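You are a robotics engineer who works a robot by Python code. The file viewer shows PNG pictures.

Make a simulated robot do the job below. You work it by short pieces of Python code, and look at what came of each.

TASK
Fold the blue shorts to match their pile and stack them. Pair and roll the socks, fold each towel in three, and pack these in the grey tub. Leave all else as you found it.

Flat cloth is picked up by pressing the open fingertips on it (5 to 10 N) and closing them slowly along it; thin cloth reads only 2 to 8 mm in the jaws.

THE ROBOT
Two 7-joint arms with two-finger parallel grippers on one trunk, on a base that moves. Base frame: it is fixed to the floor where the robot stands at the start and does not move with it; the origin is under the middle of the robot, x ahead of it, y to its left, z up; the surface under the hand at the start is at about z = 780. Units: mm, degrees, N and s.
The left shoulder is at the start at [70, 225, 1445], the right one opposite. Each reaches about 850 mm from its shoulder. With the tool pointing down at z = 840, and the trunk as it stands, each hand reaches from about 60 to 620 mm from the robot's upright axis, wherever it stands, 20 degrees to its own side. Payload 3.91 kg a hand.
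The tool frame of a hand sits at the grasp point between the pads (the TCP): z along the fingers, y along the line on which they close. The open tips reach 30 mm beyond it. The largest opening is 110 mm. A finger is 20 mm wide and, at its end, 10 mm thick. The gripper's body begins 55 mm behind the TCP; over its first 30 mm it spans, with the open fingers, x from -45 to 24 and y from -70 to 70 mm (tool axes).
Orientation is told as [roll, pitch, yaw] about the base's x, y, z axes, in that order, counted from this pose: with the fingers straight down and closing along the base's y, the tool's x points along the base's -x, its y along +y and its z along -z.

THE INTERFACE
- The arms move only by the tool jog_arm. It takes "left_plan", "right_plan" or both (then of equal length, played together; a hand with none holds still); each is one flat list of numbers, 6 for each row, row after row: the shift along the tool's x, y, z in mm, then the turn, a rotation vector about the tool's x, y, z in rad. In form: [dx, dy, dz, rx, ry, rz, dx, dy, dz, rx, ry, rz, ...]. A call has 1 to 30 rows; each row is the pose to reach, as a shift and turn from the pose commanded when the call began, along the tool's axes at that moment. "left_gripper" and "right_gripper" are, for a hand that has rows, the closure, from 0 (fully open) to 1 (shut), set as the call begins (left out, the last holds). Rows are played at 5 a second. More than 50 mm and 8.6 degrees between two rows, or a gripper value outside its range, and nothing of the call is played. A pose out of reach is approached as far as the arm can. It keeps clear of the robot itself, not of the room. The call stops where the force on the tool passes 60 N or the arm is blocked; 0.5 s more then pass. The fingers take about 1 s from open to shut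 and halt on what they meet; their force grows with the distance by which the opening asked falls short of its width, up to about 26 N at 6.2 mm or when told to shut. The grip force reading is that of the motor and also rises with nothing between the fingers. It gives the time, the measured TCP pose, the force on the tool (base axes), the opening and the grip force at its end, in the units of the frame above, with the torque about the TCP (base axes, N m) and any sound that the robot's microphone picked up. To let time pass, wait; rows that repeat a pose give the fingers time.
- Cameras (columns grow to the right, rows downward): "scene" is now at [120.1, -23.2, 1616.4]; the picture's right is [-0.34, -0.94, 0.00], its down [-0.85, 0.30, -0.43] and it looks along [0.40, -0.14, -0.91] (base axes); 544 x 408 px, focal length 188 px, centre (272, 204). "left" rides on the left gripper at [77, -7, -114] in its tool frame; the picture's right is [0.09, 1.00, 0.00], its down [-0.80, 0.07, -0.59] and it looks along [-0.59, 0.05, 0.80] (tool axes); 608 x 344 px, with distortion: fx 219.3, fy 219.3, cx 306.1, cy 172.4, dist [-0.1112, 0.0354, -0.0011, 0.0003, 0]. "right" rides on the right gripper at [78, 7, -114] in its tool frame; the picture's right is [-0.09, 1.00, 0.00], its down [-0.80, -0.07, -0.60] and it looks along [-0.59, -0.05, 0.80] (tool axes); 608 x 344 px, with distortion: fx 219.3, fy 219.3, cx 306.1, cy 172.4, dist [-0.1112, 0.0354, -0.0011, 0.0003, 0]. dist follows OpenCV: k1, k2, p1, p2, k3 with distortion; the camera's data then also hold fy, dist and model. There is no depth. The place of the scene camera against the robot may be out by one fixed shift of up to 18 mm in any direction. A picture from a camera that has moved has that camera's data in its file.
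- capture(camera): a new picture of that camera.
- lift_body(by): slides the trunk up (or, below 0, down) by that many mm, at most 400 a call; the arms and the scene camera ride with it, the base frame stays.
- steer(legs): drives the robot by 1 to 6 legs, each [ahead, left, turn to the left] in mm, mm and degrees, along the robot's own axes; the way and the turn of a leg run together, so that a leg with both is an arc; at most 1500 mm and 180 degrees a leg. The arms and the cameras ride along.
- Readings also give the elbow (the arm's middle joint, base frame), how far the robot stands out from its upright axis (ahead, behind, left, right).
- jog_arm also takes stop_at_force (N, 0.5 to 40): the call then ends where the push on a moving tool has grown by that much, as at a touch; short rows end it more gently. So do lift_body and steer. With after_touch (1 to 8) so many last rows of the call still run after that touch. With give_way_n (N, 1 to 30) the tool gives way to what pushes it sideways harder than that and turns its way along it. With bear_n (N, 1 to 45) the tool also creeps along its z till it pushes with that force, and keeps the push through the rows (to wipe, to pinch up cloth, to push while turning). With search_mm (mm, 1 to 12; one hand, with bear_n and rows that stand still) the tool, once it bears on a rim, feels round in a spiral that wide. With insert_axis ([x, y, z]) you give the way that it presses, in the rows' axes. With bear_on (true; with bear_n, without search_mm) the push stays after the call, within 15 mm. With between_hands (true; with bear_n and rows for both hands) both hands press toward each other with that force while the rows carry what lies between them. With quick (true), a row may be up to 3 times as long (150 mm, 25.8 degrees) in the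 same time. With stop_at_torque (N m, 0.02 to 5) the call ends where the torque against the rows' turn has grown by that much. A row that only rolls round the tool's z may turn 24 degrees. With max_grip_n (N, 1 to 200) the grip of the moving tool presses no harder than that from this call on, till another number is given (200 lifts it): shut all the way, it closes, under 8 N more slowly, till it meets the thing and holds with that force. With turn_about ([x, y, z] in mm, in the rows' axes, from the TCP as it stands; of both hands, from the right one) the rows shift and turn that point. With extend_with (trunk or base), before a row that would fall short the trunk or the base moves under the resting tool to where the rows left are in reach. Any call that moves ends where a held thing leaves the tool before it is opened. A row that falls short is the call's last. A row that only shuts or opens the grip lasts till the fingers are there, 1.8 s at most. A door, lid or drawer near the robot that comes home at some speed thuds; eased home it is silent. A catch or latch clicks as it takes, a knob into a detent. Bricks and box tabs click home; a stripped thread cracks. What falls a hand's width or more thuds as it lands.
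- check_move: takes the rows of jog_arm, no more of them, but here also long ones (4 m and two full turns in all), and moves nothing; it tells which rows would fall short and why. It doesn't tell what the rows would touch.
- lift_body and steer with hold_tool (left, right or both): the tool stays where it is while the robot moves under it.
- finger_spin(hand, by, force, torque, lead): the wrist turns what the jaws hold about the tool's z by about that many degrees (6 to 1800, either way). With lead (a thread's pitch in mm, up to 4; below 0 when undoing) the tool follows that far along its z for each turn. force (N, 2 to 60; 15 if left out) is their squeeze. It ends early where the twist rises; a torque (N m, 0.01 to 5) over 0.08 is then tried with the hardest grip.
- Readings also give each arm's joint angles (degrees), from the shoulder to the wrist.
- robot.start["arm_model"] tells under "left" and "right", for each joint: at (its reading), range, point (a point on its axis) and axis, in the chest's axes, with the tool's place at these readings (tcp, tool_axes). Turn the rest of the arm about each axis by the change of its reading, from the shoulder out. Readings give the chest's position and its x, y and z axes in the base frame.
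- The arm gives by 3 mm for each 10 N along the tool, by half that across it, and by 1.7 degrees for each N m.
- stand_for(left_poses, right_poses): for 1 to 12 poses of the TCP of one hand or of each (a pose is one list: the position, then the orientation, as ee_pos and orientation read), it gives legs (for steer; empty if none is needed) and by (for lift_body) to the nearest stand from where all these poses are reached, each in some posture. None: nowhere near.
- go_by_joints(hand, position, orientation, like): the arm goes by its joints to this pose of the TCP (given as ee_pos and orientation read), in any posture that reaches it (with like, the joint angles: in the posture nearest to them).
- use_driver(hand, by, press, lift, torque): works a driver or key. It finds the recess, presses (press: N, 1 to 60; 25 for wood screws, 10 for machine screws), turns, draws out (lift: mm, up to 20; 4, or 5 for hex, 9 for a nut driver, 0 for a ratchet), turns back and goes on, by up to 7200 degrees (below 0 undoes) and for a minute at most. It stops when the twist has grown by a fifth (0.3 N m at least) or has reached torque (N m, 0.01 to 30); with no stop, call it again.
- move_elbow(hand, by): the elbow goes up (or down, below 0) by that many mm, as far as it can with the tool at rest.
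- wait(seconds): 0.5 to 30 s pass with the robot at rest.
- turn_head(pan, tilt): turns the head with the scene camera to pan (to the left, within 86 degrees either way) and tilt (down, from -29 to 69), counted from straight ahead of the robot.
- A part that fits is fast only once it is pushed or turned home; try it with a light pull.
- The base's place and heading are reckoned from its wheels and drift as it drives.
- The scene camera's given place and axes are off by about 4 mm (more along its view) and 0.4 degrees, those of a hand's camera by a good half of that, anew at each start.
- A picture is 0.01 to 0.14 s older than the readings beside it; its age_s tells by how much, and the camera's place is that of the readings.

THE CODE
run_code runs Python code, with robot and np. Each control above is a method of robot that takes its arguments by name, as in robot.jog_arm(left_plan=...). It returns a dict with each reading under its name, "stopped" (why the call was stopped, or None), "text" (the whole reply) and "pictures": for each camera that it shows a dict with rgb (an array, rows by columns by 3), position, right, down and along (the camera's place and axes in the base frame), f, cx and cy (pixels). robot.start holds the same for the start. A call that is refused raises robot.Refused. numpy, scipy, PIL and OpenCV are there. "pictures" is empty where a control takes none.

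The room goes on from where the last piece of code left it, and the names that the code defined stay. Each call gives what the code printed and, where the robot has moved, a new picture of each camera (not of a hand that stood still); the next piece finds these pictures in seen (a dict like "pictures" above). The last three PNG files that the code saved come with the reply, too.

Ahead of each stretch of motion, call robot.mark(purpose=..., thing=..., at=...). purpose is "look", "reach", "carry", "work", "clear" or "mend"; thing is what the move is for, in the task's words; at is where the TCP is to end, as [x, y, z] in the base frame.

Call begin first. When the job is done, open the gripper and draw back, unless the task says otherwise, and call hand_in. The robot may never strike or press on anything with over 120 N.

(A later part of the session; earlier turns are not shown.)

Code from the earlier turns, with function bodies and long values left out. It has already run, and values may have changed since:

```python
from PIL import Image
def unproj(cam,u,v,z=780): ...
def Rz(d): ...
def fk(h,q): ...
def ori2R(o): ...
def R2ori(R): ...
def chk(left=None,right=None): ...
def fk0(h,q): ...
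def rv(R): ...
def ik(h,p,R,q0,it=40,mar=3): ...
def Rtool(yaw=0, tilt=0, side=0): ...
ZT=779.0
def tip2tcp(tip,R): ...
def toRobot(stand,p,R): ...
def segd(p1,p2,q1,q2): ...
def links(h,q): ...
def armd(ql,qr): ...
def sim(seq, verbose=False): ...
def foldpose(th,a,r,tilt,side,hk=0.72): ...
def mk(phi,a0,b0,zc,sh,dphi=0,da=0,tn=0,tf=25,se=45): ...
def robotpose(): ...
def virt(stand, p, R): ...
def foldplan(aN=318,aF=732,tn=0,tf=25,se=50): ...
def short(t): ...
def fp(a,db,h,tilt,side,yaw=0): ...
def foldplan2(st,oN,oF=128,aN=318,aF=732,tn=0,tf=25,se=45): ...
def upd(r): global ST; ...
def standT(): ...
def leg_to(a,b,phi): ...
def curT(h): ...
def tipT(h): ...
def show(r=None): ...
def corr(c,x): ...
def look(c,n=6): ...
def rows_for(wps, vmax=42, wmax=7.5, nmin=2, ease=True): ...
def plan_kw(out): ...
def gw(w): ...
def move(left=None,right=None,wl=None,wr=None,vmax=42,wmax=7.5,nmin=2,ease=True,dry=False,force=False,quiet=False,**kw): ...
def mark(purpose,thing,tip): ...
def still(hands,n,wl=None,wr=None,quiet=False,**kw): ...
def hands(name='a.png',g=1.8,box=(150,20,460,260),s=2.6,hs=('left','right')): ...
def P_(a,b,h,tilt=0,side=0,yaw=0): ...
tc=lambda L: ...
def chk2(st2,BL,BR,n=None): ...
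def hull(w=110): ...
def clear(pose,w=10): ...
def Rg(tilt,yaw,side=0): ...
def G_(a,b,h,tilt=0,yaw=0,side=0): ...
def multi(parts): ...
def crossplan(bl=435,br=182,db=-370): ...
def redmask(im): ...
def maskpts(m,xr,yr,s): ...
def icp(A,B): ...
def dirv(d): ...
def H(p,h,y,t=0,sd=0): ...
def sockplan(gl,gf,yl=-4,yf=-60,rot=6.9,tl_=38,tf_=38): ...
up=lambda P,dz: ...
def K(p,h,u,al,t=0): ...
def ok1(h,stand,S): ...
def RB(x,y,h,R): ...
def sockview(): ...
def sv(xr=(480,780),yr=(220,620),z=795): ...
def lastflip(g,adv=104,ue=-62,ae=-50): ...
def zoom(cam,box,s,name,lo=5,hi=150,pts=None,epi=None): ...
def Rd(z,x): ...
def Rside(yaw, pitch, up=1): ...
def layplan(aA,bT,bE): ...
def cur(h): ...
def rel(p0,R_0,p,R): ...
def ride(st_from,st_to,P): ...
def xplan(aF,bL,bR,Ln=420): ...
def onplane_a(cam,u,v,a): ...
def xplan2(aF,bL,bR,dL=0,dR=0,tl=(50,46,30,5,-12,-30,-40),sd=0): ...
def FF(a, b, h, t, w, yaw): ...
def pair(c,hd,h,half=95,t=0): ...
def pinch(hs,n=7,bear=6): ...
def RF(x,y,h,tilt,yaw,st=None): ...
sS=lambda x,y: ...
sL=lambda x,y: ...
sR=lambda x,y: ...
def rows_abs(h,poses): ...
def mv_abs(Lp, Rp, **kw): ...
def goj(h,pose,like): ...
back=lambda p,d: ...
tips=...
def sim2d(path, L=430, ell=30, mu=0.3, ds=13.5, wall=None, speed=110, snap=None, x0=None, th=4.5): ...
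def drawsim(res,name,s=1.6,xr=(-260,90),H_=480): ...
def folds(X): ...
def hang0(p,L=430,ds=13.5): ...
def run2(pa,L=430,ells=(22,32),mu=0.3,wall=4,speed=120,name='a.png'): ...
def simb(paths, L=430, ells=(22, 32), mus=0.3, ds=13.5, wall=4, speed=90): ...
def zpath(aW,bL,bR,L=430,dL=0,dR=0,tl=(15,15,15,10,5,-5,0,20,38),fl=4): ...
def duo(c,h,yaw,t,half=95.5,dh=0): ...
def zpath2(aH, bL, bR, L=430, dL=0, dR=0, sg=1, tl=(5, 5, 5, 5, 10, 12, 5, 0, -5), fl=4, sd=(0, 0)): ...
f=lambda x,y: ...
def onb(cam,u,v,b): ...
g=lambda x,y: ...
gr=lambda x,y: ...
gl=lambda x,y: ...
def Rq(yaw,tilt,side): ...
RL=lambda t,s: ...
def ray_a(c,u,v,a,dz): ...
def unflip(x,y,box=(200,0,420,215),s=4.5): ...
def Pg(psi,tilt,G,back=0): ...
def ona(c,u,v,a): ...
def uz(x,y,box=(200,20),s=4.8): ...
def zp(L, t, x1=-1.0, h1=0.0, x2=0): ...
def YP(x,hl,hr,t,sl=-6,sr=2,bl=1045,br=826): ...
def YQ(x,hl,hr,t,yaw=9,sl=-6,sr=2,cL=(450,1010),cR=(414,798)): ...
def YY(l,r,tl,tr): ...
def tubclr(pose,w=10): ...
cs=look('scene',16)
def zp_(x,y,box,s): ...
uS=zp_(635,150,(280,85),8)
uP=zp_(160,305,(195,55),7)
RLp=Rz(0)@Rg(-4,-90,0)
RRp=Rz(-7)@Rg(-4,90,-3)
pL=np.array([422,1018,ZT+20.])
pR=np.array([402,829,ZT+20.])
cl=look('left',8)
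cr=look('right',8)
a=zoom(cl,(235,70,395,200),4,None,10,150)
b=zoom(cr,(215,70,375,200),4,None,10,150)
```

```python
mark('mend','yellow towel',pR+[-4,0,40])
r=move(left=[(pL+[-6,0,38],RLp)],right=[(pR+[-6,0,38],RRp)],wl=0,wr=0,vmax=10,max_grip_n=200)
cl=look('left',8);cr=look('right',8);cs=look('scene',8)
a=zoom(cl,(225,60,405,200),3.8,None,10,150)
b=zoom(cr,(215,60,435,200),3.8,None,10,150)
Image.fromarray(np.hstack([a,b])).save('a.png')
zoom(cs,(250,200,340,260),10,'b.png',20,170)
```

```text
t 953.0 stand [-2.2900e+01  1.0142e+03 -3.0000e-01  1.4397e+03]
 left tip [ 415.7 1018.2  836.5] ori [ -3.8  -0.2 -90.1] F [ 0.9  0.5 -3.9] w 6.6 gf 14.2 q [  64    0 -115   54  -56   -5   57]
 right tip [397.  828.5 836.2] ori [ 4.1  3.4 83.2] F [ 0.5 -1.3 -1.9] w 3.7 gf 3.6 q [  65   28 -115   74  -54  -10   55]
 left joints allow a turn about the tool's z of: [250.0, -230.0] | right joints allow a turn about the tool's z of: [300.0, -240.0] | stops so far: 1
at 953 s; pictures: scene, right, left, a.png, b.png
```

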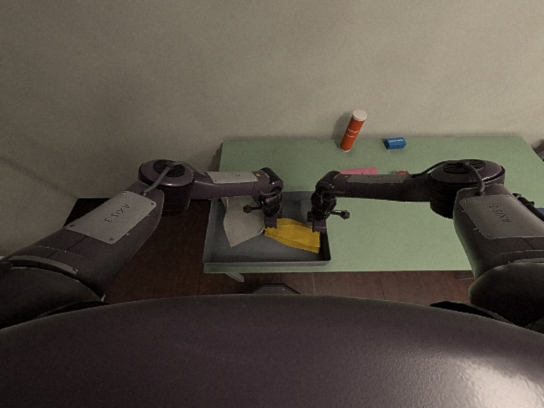

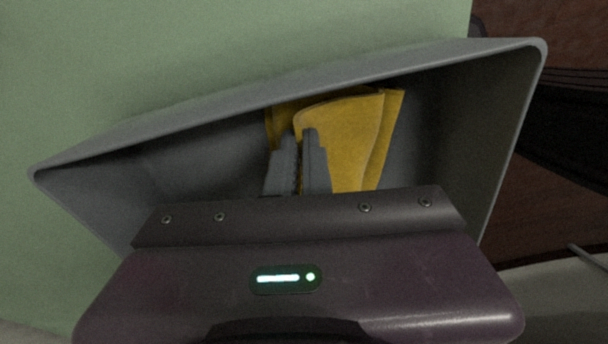

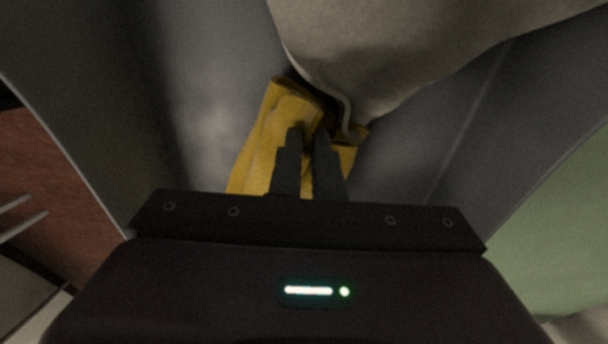

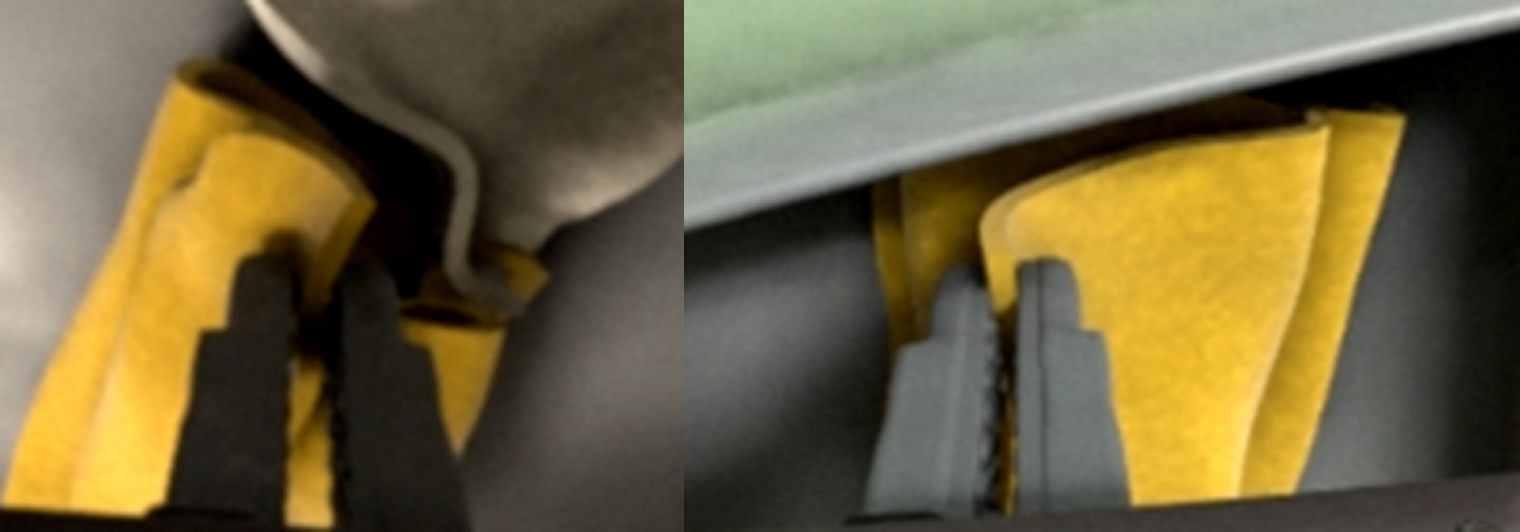

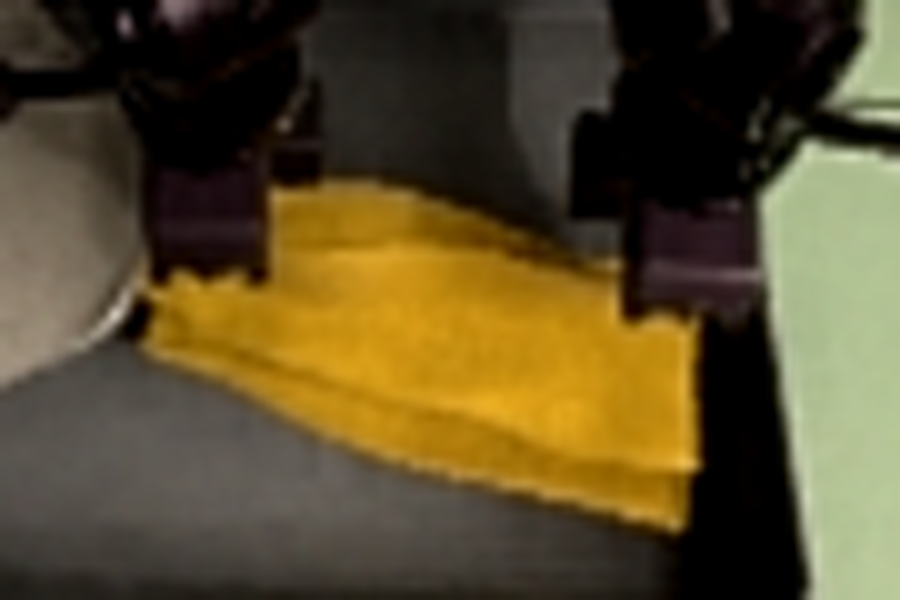

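```python
r=move(left=[([398,1026,ZT+100],Rz(-5)@Rg(0,-90,-2))],right=[([372,826,ZT+105],Rz(-7)@Rg(0,90,-2))],vmax=12)
cl=look('left',8);cr=look('right',8);cs=look('scene',8)
a=zoom(cl,(225,40,405,200),3.8,None,10,150)
b=zoom(cr,(215,40,435,200),3.8,None,10,150)
Image.fromarray(np.hstack([a,b])).save('a.png')
zoom(cs,(250,200,340,260),10,'b.png',20,170)
```

```text
t 954.6 stand [-2.2900e+01  1.0142e+03 -3.0000e-01  1.4397e+03]
 left tip [ 397.6 1025.6  878.9] ori [ -0.2  -2.2 -94.9] F [-0.2 -5.9 -0.9] w 6.6 gf 14.5 q [  69   10 -114   74  -56  -12   60]
 right tip [371.9 826.6 884.6] ori [ 0.   1.8 83. ] F [ 4.2  3.6 -3.6] w 3.7 gf 3.2 q [  69   38 -114   93  -55  -19   60]
 left joints allow a turn about the tool's z of: [250.0, -270.0] | right joints allow a turn about the tool's z of: [120.0, -250.0] | stops so far: 1
at 955 s; pictures: scene, right, left, a.png, b.png
```

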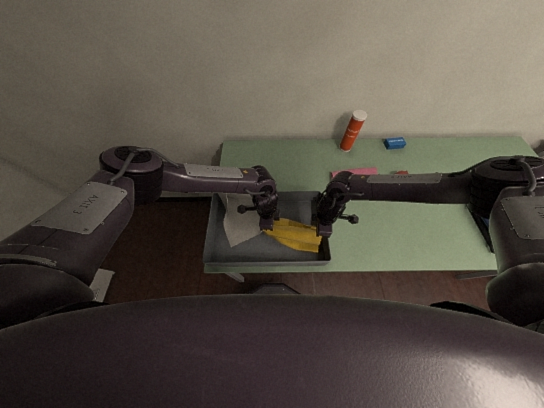

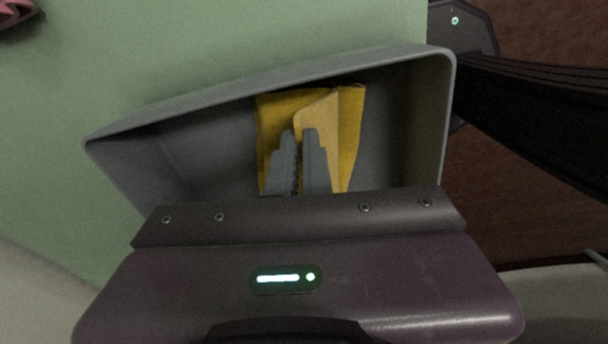

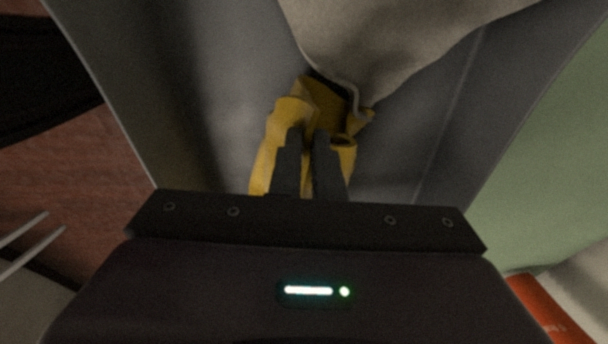

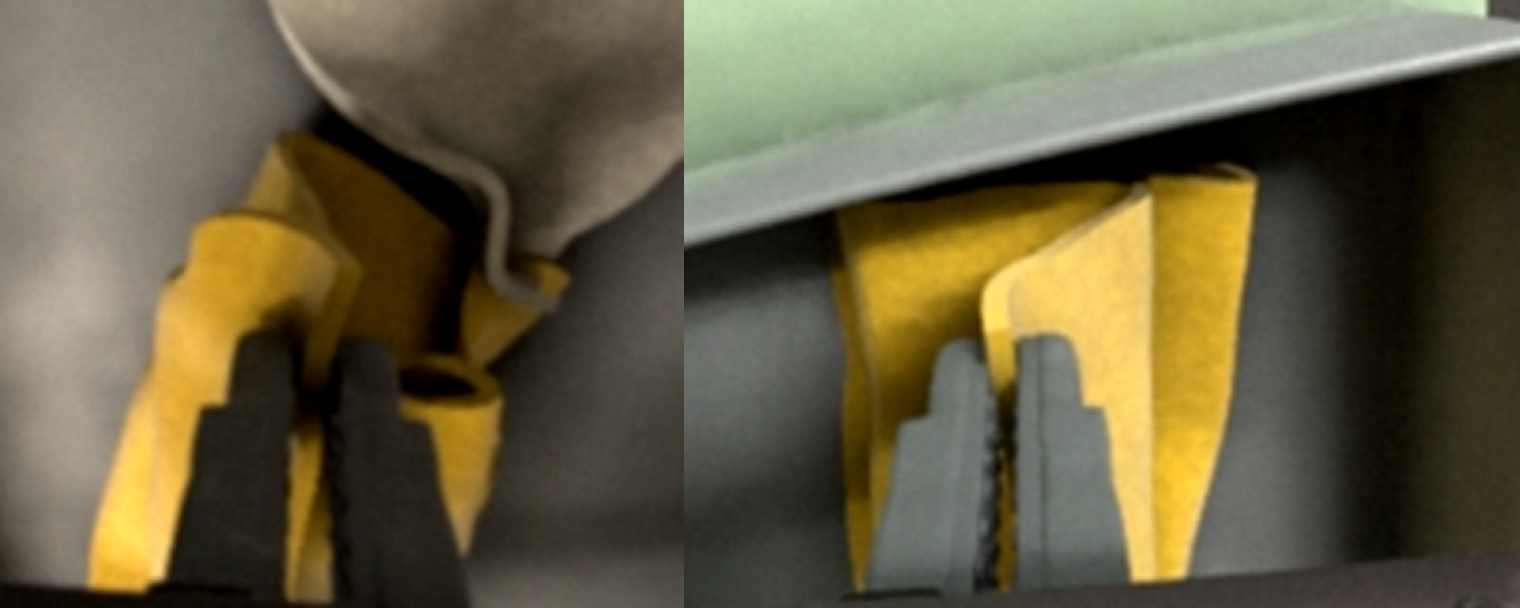

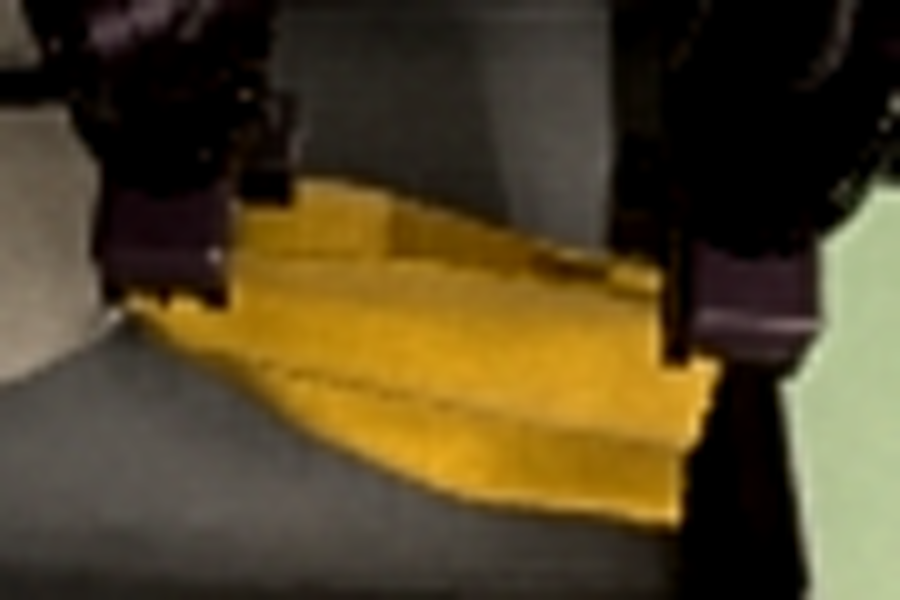

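```python
r=move(left=[([425,1014,ZT+44],Rz(-3)@Rg(-4,-90,0))],right=[([400,830,ZT+84],Rz(-7)@Rg(-2,90,-2))],vmax=14,quiet=True)
r=still(['left'],4,wl=30)
cl=look('left',8);cr=look('right',8);cs=look('scene',8)
zoom(cl,(225,60,405,200),6,'a.png',10,150)
zoom(cs,(250,200,340,260),10,'b.png',20,170)
```

```text
t 958.7 stand [-2.2900e+01  1.0142e+03 -3.0000e-01  1.4403e+03]
 left tip [ 424.9 1015.7  822.6] ori [ -3.7   0.4 -93.2] F [ 0.6 -0.9 -0.4] w 29.7 gf 0.1 q [  61   -4 -116   45  -56   -2   51]
 right tip [399.4 829.3 862.6] ori [ 2.   1.9 83.1] F [ 3.2 -0.6 -1.5] w 3.7 gf 3.8 q [  68   32 -114   82  -54  -13   57]
 left joints allow a turn about the tool's z of: [240.0, -220.0] | stops so far: 1
at 959 s; pictures: scene, right, left, a.png, b.png
```

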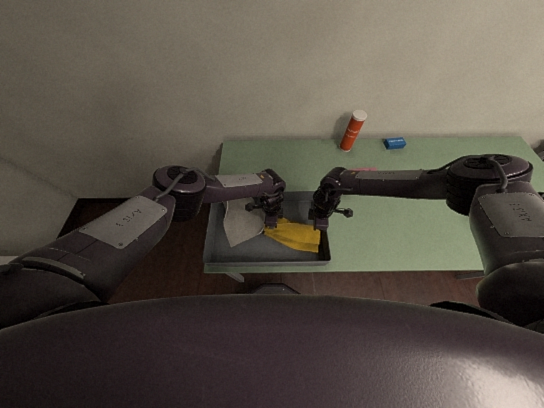

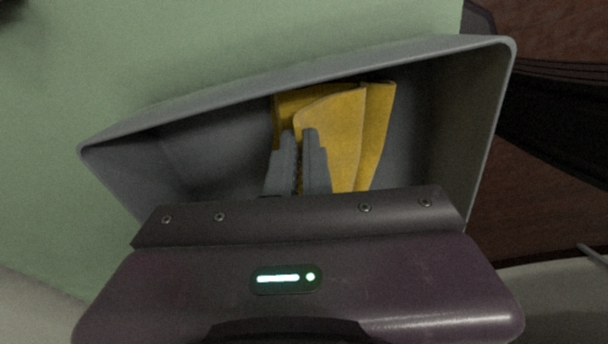

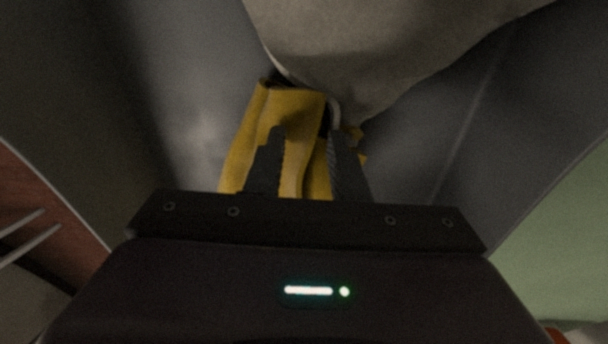

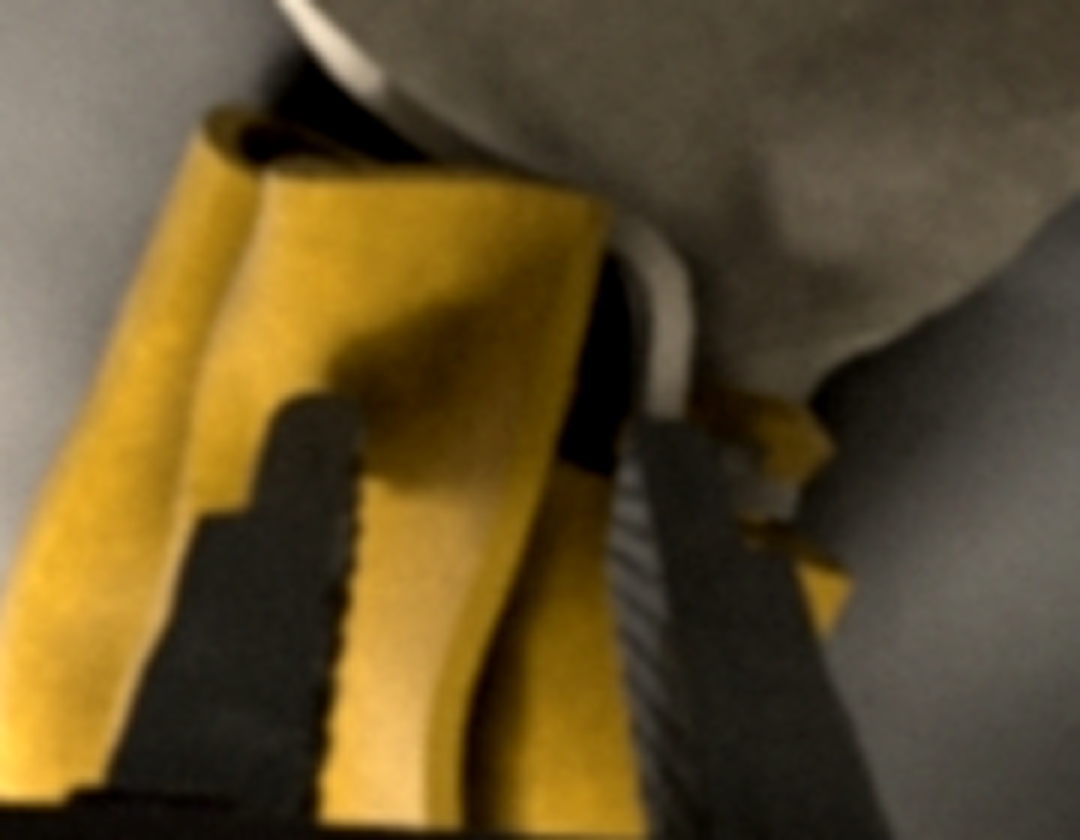

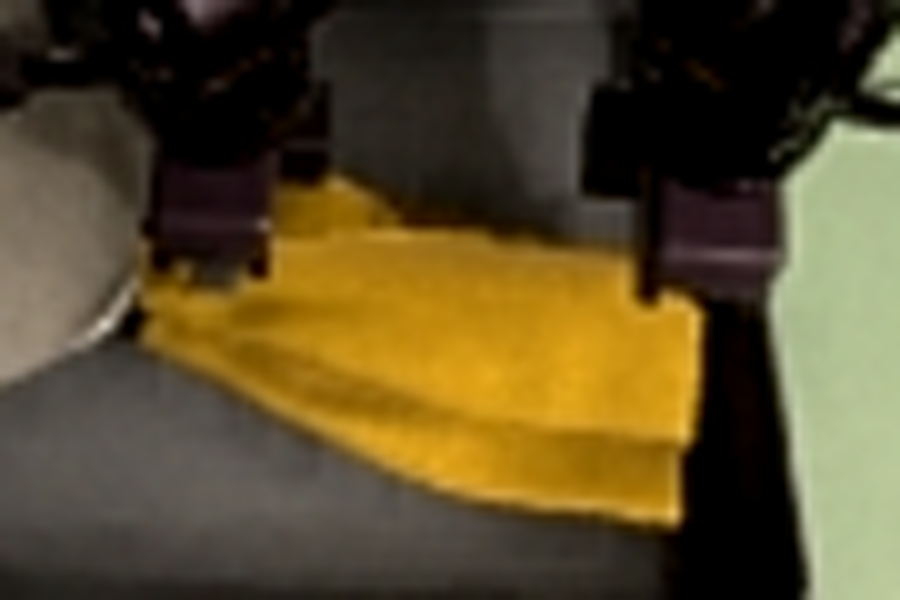

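```python
r=move(left=[([424,1020,ZT+33],Rz(-3)@Rg(-4,-90,0))],vmax=10,quiet=True)
r=still(['left'],5,wl=0,max_grip_n=200)
cl=look('left',6)
zoom(cl,(225,60,405,200),4,'a.png',10,150)
```

```text
t 961.8 stand [-2.2900e+01  1.0142e+03 -3.0000e-01  1.4403e+03]
 left tip [ 424.2 1019.5  811.9] ori [ -3.9   0.  -92.7] F [ 0.8  0.  -0.9] w 7.9 gf 16.3 q [  60   -4 -117   42  -55   -2   50]
 right tip [399.4 829.3 862.6] ori [ 2.   1.9 83.1] F [ 3.2 -0.6 -1.5] w 3.7 gf 3.8 q [  68   32 -114   82  -54  -13   57]
 left joints allow a turn about the tool's z of: [240.0, -220.0] | stops so far: 1
at 962 s; pictures: scene, left, a.png
```

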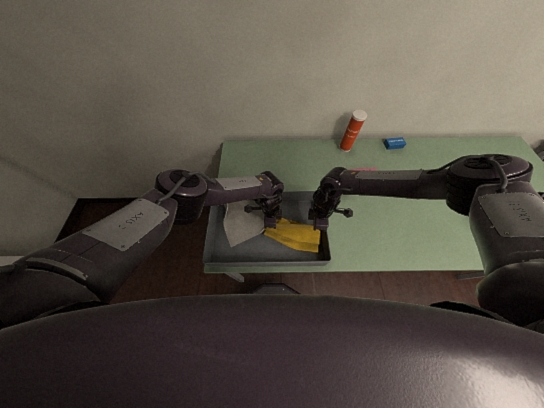

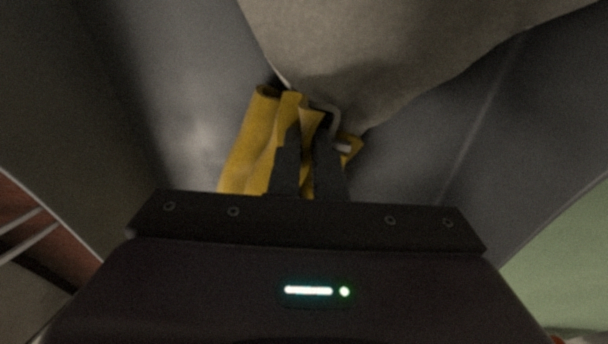

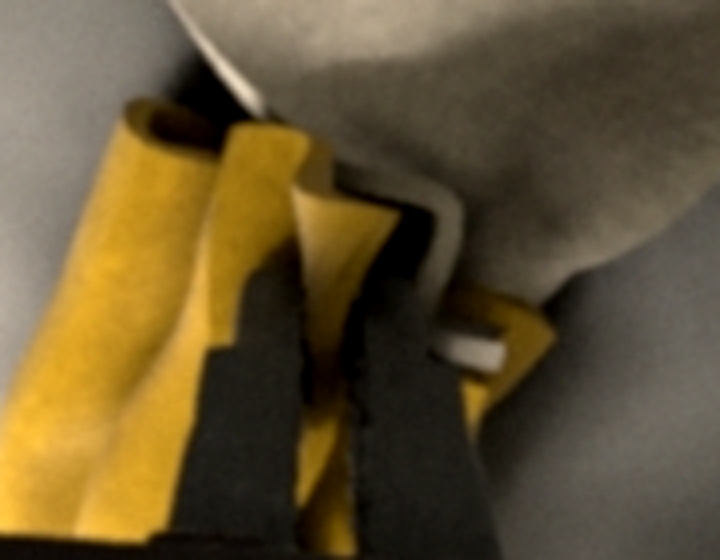

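```python
r=move(left=[([402,1020,ZT+92],Rz(-5)@Rg(0,-90,-2))],right=[([378,830,ZT+100],Rz(-7)@Rg(0,90,-2))],vmax=12)
cl=look('left',8);cs=look('scene',8)
zoom(cl,(225,40,405,200),5,'a.png',10,150)
zoom(cs,(250,200,340,260),10,'b.png',20,170)
```

```text
t 963.7 stand [-2.2900e+01  1.0142e+03 -3.0000e-01  1.4392e+03]
 left tip [ 401.8 1021.   871.6] ori [ -0.4  -2.1 -95.3] F [ 0.3 -0.3 -2.1] w 7.7 gf 16.1 q [  68    8 -114   72  -56  -11   59]
 right tip [378.3 830.1 878.8] ori [ 0.   2.4 83. ] F [ 4.2  1.1 -2.6] w 3.7 gf 3.2 q [  69   36 -114   90  -55  -18   60]
 left joints allow a turn about the tool's z of: [250.0, -260.0] | right joints allow a turn about the tool's z of: [130.0, -250.0] | stops so far: 1
at 964 s; pictures: scene, right, left, a.png, b.png
```

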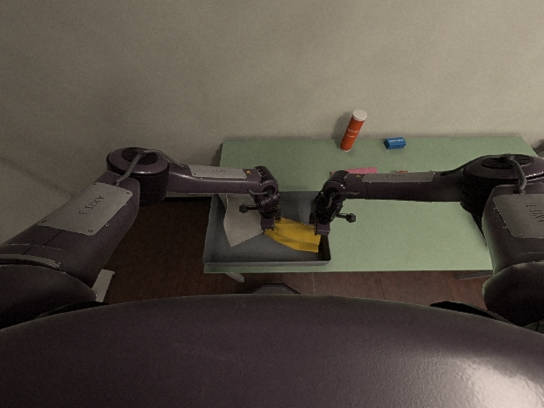

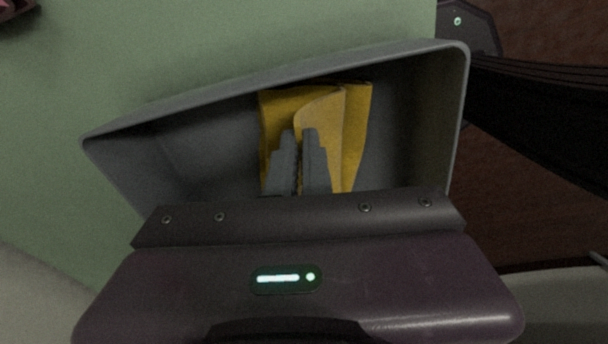

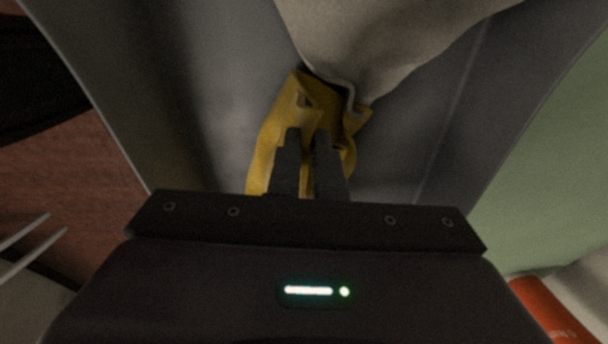

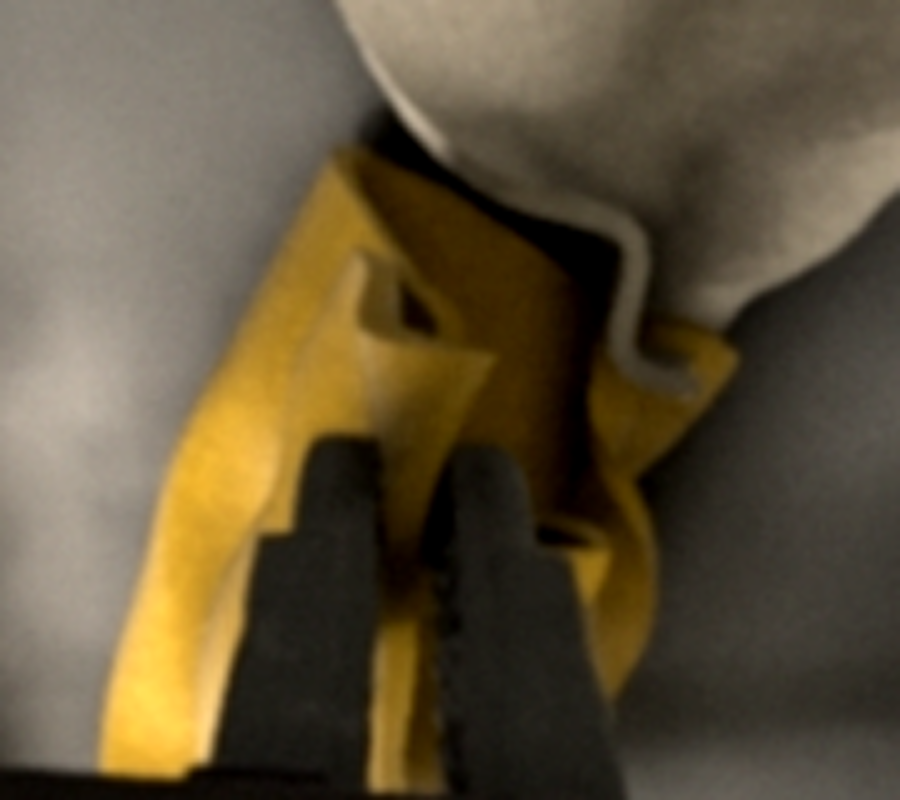

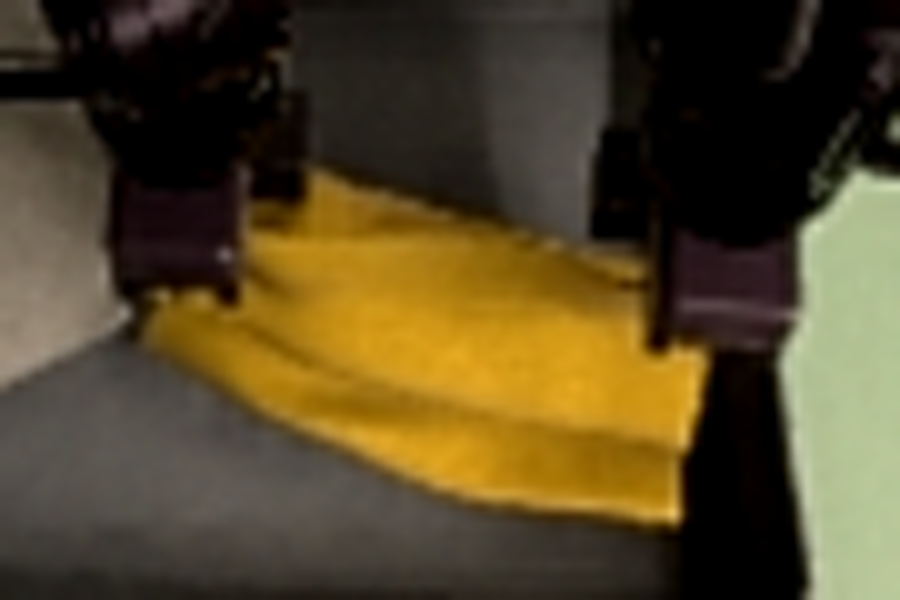

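```python
r=move(left=[([410,1022,ZT+165],Rz(-10)@Rg(0,-90,-2))],right=[([375,833,ZT+175],Rz(-10)@Rg(0,90,-2))],vmax=14)
cl=look('left',8);cs=look('scene',8)
zoom(cl,(225,40,405,200),5,'a.png',10,150)
zoom(cs,(250,195,340,260),10,'b.png',20,170)
```

```text
t 965.7 stand [-2.2900e+01  1.0142e+03 -3.0000e-01  1.4390e+03]
 left tip [ 409.9 1022.1  943.8] ori [ -0.1  -1.9 -99.8] F [-1.3  0.4 -2.4] w 7.7 gf 16.5 q [  77   12 -111   82  -63   -9   61]
 right tip [374.5 832.4 954. ] ori [-0.2  2.  80.2] F [ 2.2  0.2 -2.3] w 3.7 gf 3.6 q [  77   41 -111  103  -65  -17   70]
 left joints allow a turn about the tool's z of: [250.0, -130.0] | right joints allow a turn about the tool's z of: [110.0, -250.0] | stops so far: 1
at 966 s; pictures: scene, right, left, a.png, b.png
```

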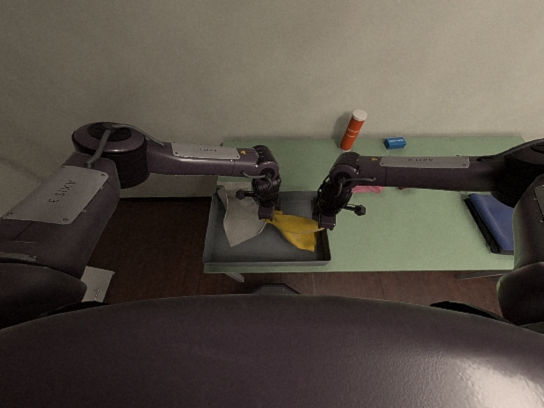

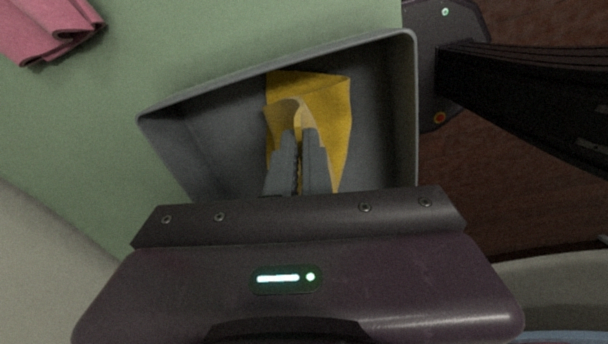

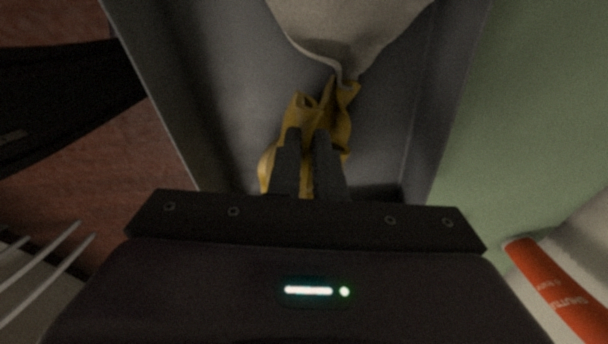

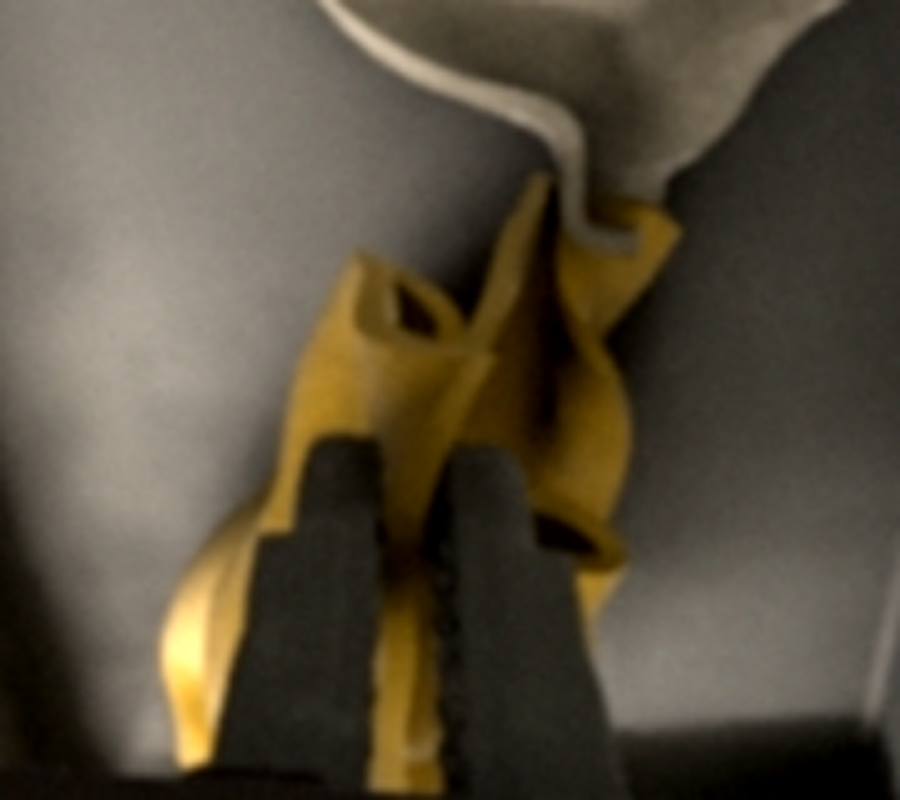

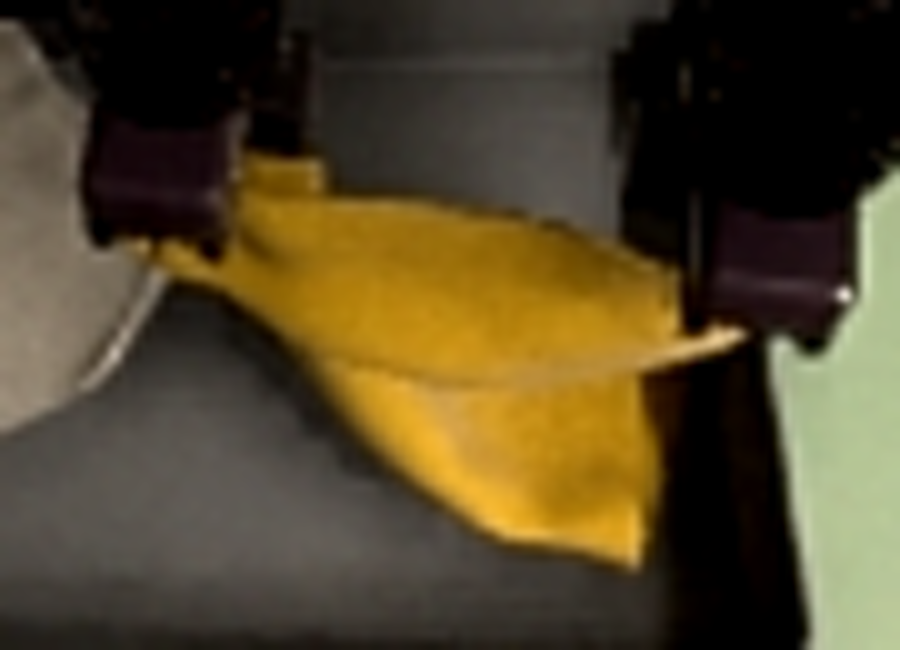

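```python
r=move(left=[([400,1021,ZT+100],Rz(-8)@Rg(0,-90,-2)),([398,1019,ZT+58],Rz(-10)@Rg(0,-90,-2))],right=[([362,832,ZT+135],Rz(-10)@Rg(0,90,-2)),([352,840,ZT+112],Rz(-10)@Rg(0,90,-2))],vmax=14,quiet=True)
r=still(['left'],4,wl=24)
cl=look('left',8);cr=look('right',8);cs=look('scene',8)
zoom(cl,(225,60,405,200),6,'a.png',10,150)
zoom(cs,(250,200,340,260),10,'b.png',20,170)
```

```text
t 969.5 stand [-2.2900e+01  1.0142e+03 -3.0000e-01  1.4390e+03]
 left tip [ 399.  1018.8  837.3] ori [   0.5   -1.8 -100. ] F [ 0.8  0.1 -2.9] w 23.8 gf 0.0 q [  65    5 -118   66  -51  -10   53]
 right tip [352.  840.6 891.4] ori [-0.1  2.  79.7] F [ 3.7 -0.4  0.3] w 3.7 gf 3.3 q [  69   38 -113   97  -57  -22   67]
 left joints allow a turn about the tool's z of: [240.0, -250.0] | stops so far: 1
at 970 s; pictures: scene, right, left, a.png, b.png
```

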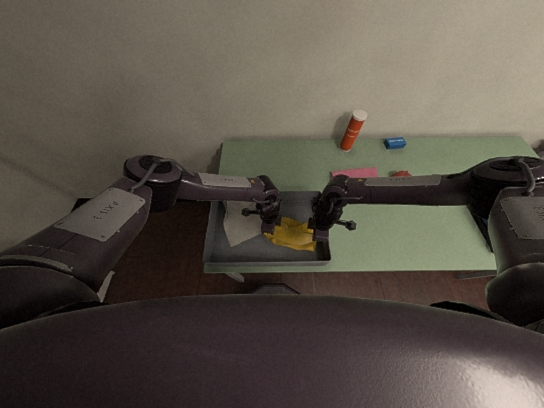

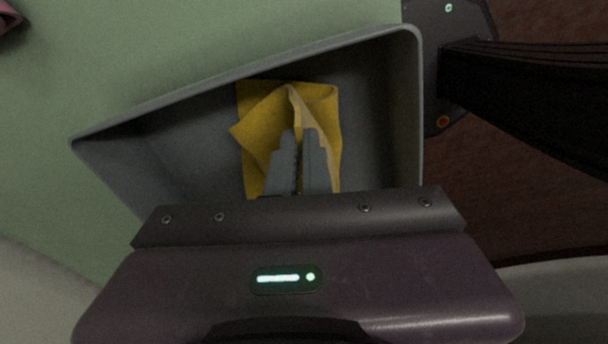

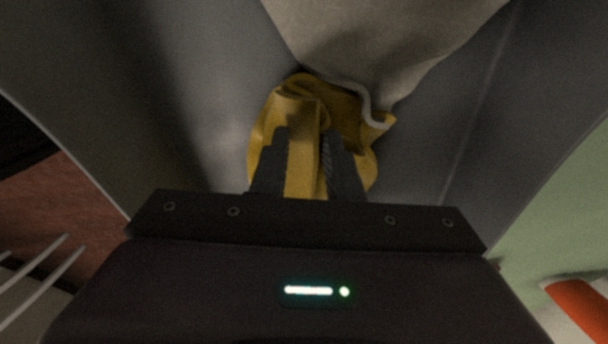

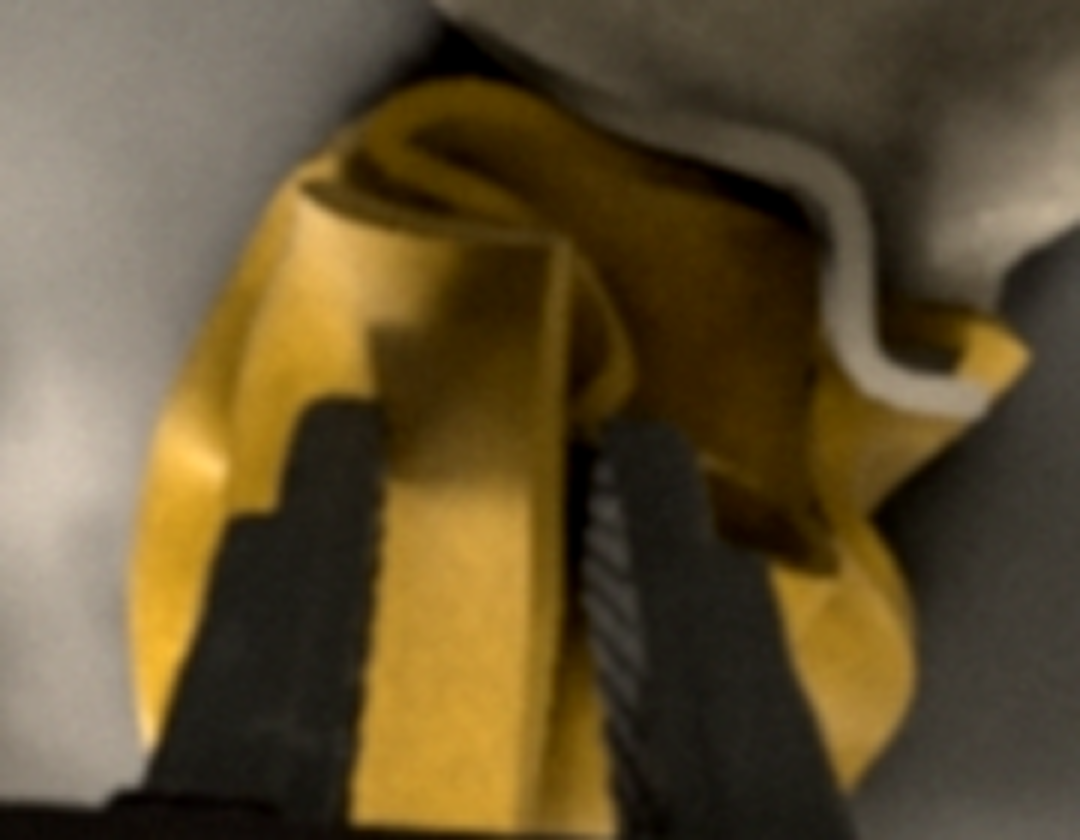

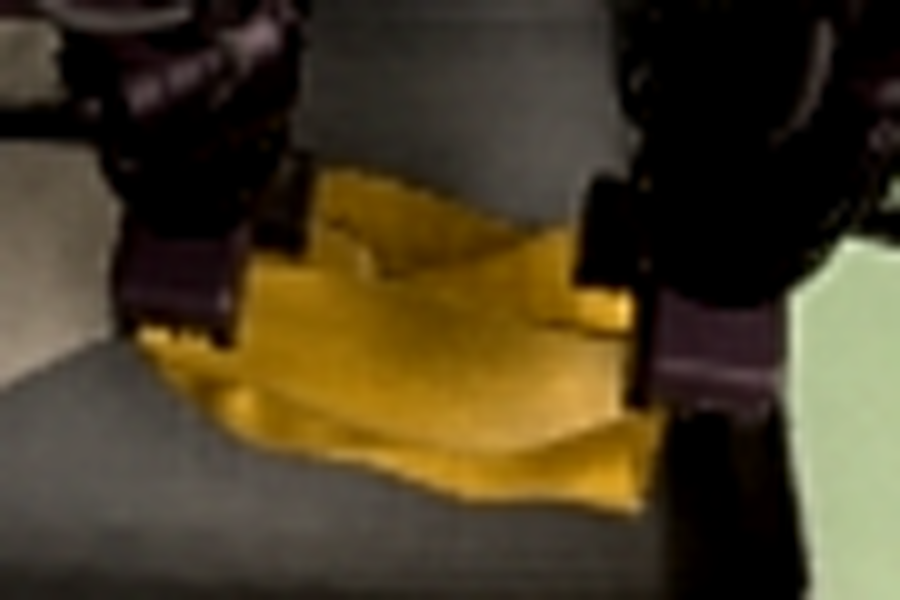

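```python
r=still(['left'],5,wl=0,max_grip_n=200)
cl=look('left',6)
zoom(cl,(225,60,405,200),4.5,'a.png',10,150)
```

```text
t 971.3 stand [-2.2900e+01  1.0142e+03 -3.0000e-01  1.4390e+03]
 left tip [ 399.  1018.9  837.5] ori [   0.5   -2.  -100. ] F [-1.4 -1.5 -0.9] w 5.5 gf 25.5 q [  65    5 -118   66  -51  -10   53]
 right tip [352.  840.6 891.4] ori [-0.1  2.  79.7] F [ 3.7 -0.4  0.2] w 3.7 gf 3.3 q [  69   38 -113   97  -57  -22   67]
 left joints allow a turn about the tool's z of: [240.0, -250.0] | stops so far: 1
at 971 s; pictures: scene, left, a.png
```

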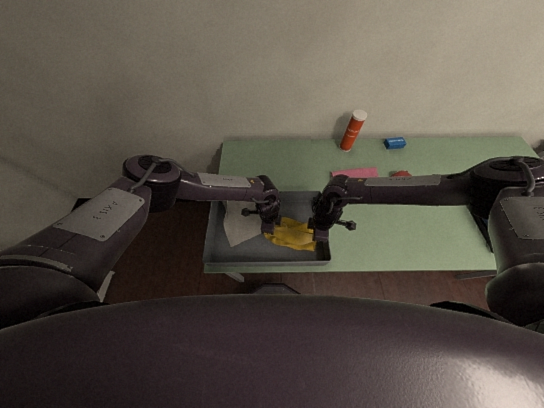

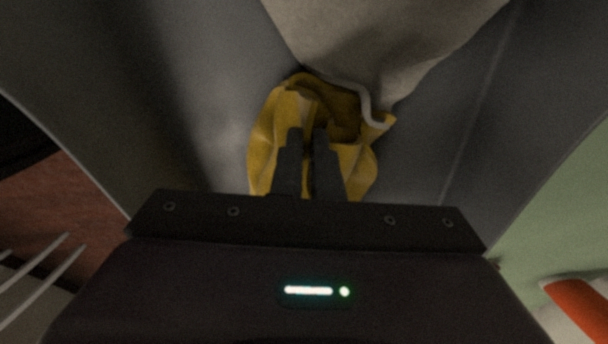

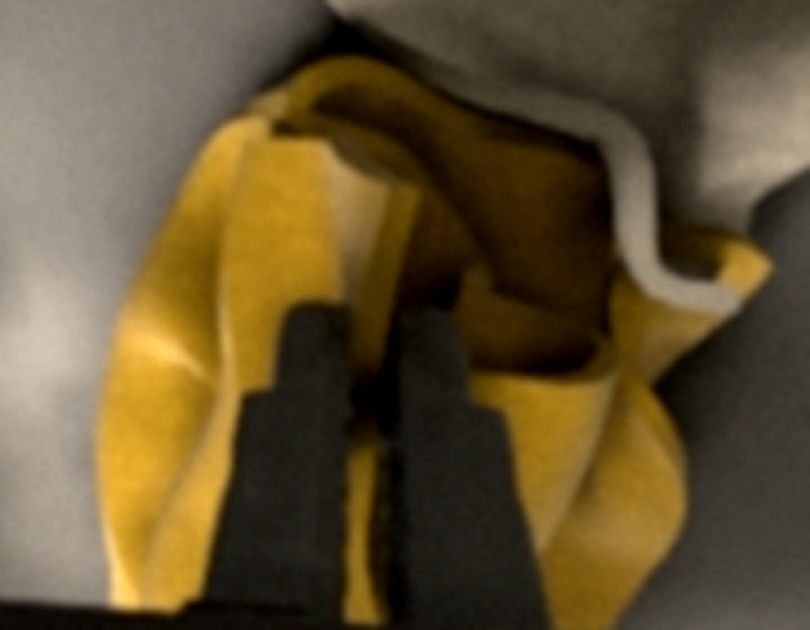

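```python
r=move(left=[([396,1021,ZT+140],Rz(-10)@Rg(0,-90,-2))],right=[([355,836,ZT+160],Rz(-10)@Rg(0,90,-2))],vmax=14)
cl=look('left',8);cs=look('scene',8)
zoom(cl,(225,40,405,200),5,'a.png',10,150)
zoom(cs,(250,195,340,260),10,'b.png',20,170)
```

```text
t 973.1 stand [-2.2900e+01  1.0142e+03 -3.0000e-01  1.4391e+03]
 left tip [ 396.3 1020.9  918.8] ori [  0.   -2.1 -99.9] F [-0.  -1.5 -1.4] w 5.5 gf 26.1 q [  73   11 -112   81  -60  -12   60]
 right tip [355.5 835.9 938.6] ori [ 0.3  1.9 80.1] F [ 0.6  2.4 -2.1] w 3.7 gf 3.7 q [  74   41 -112  104  -63  -20   71]
 left joints allow a turn about the tool's z of: [250.0, -130.0] | right joints allow a turn about the tool's z of: [110.0, -250.0] | stops so far: 1
at 974 s; pictures: scene, right, left, a.png, b.png
```

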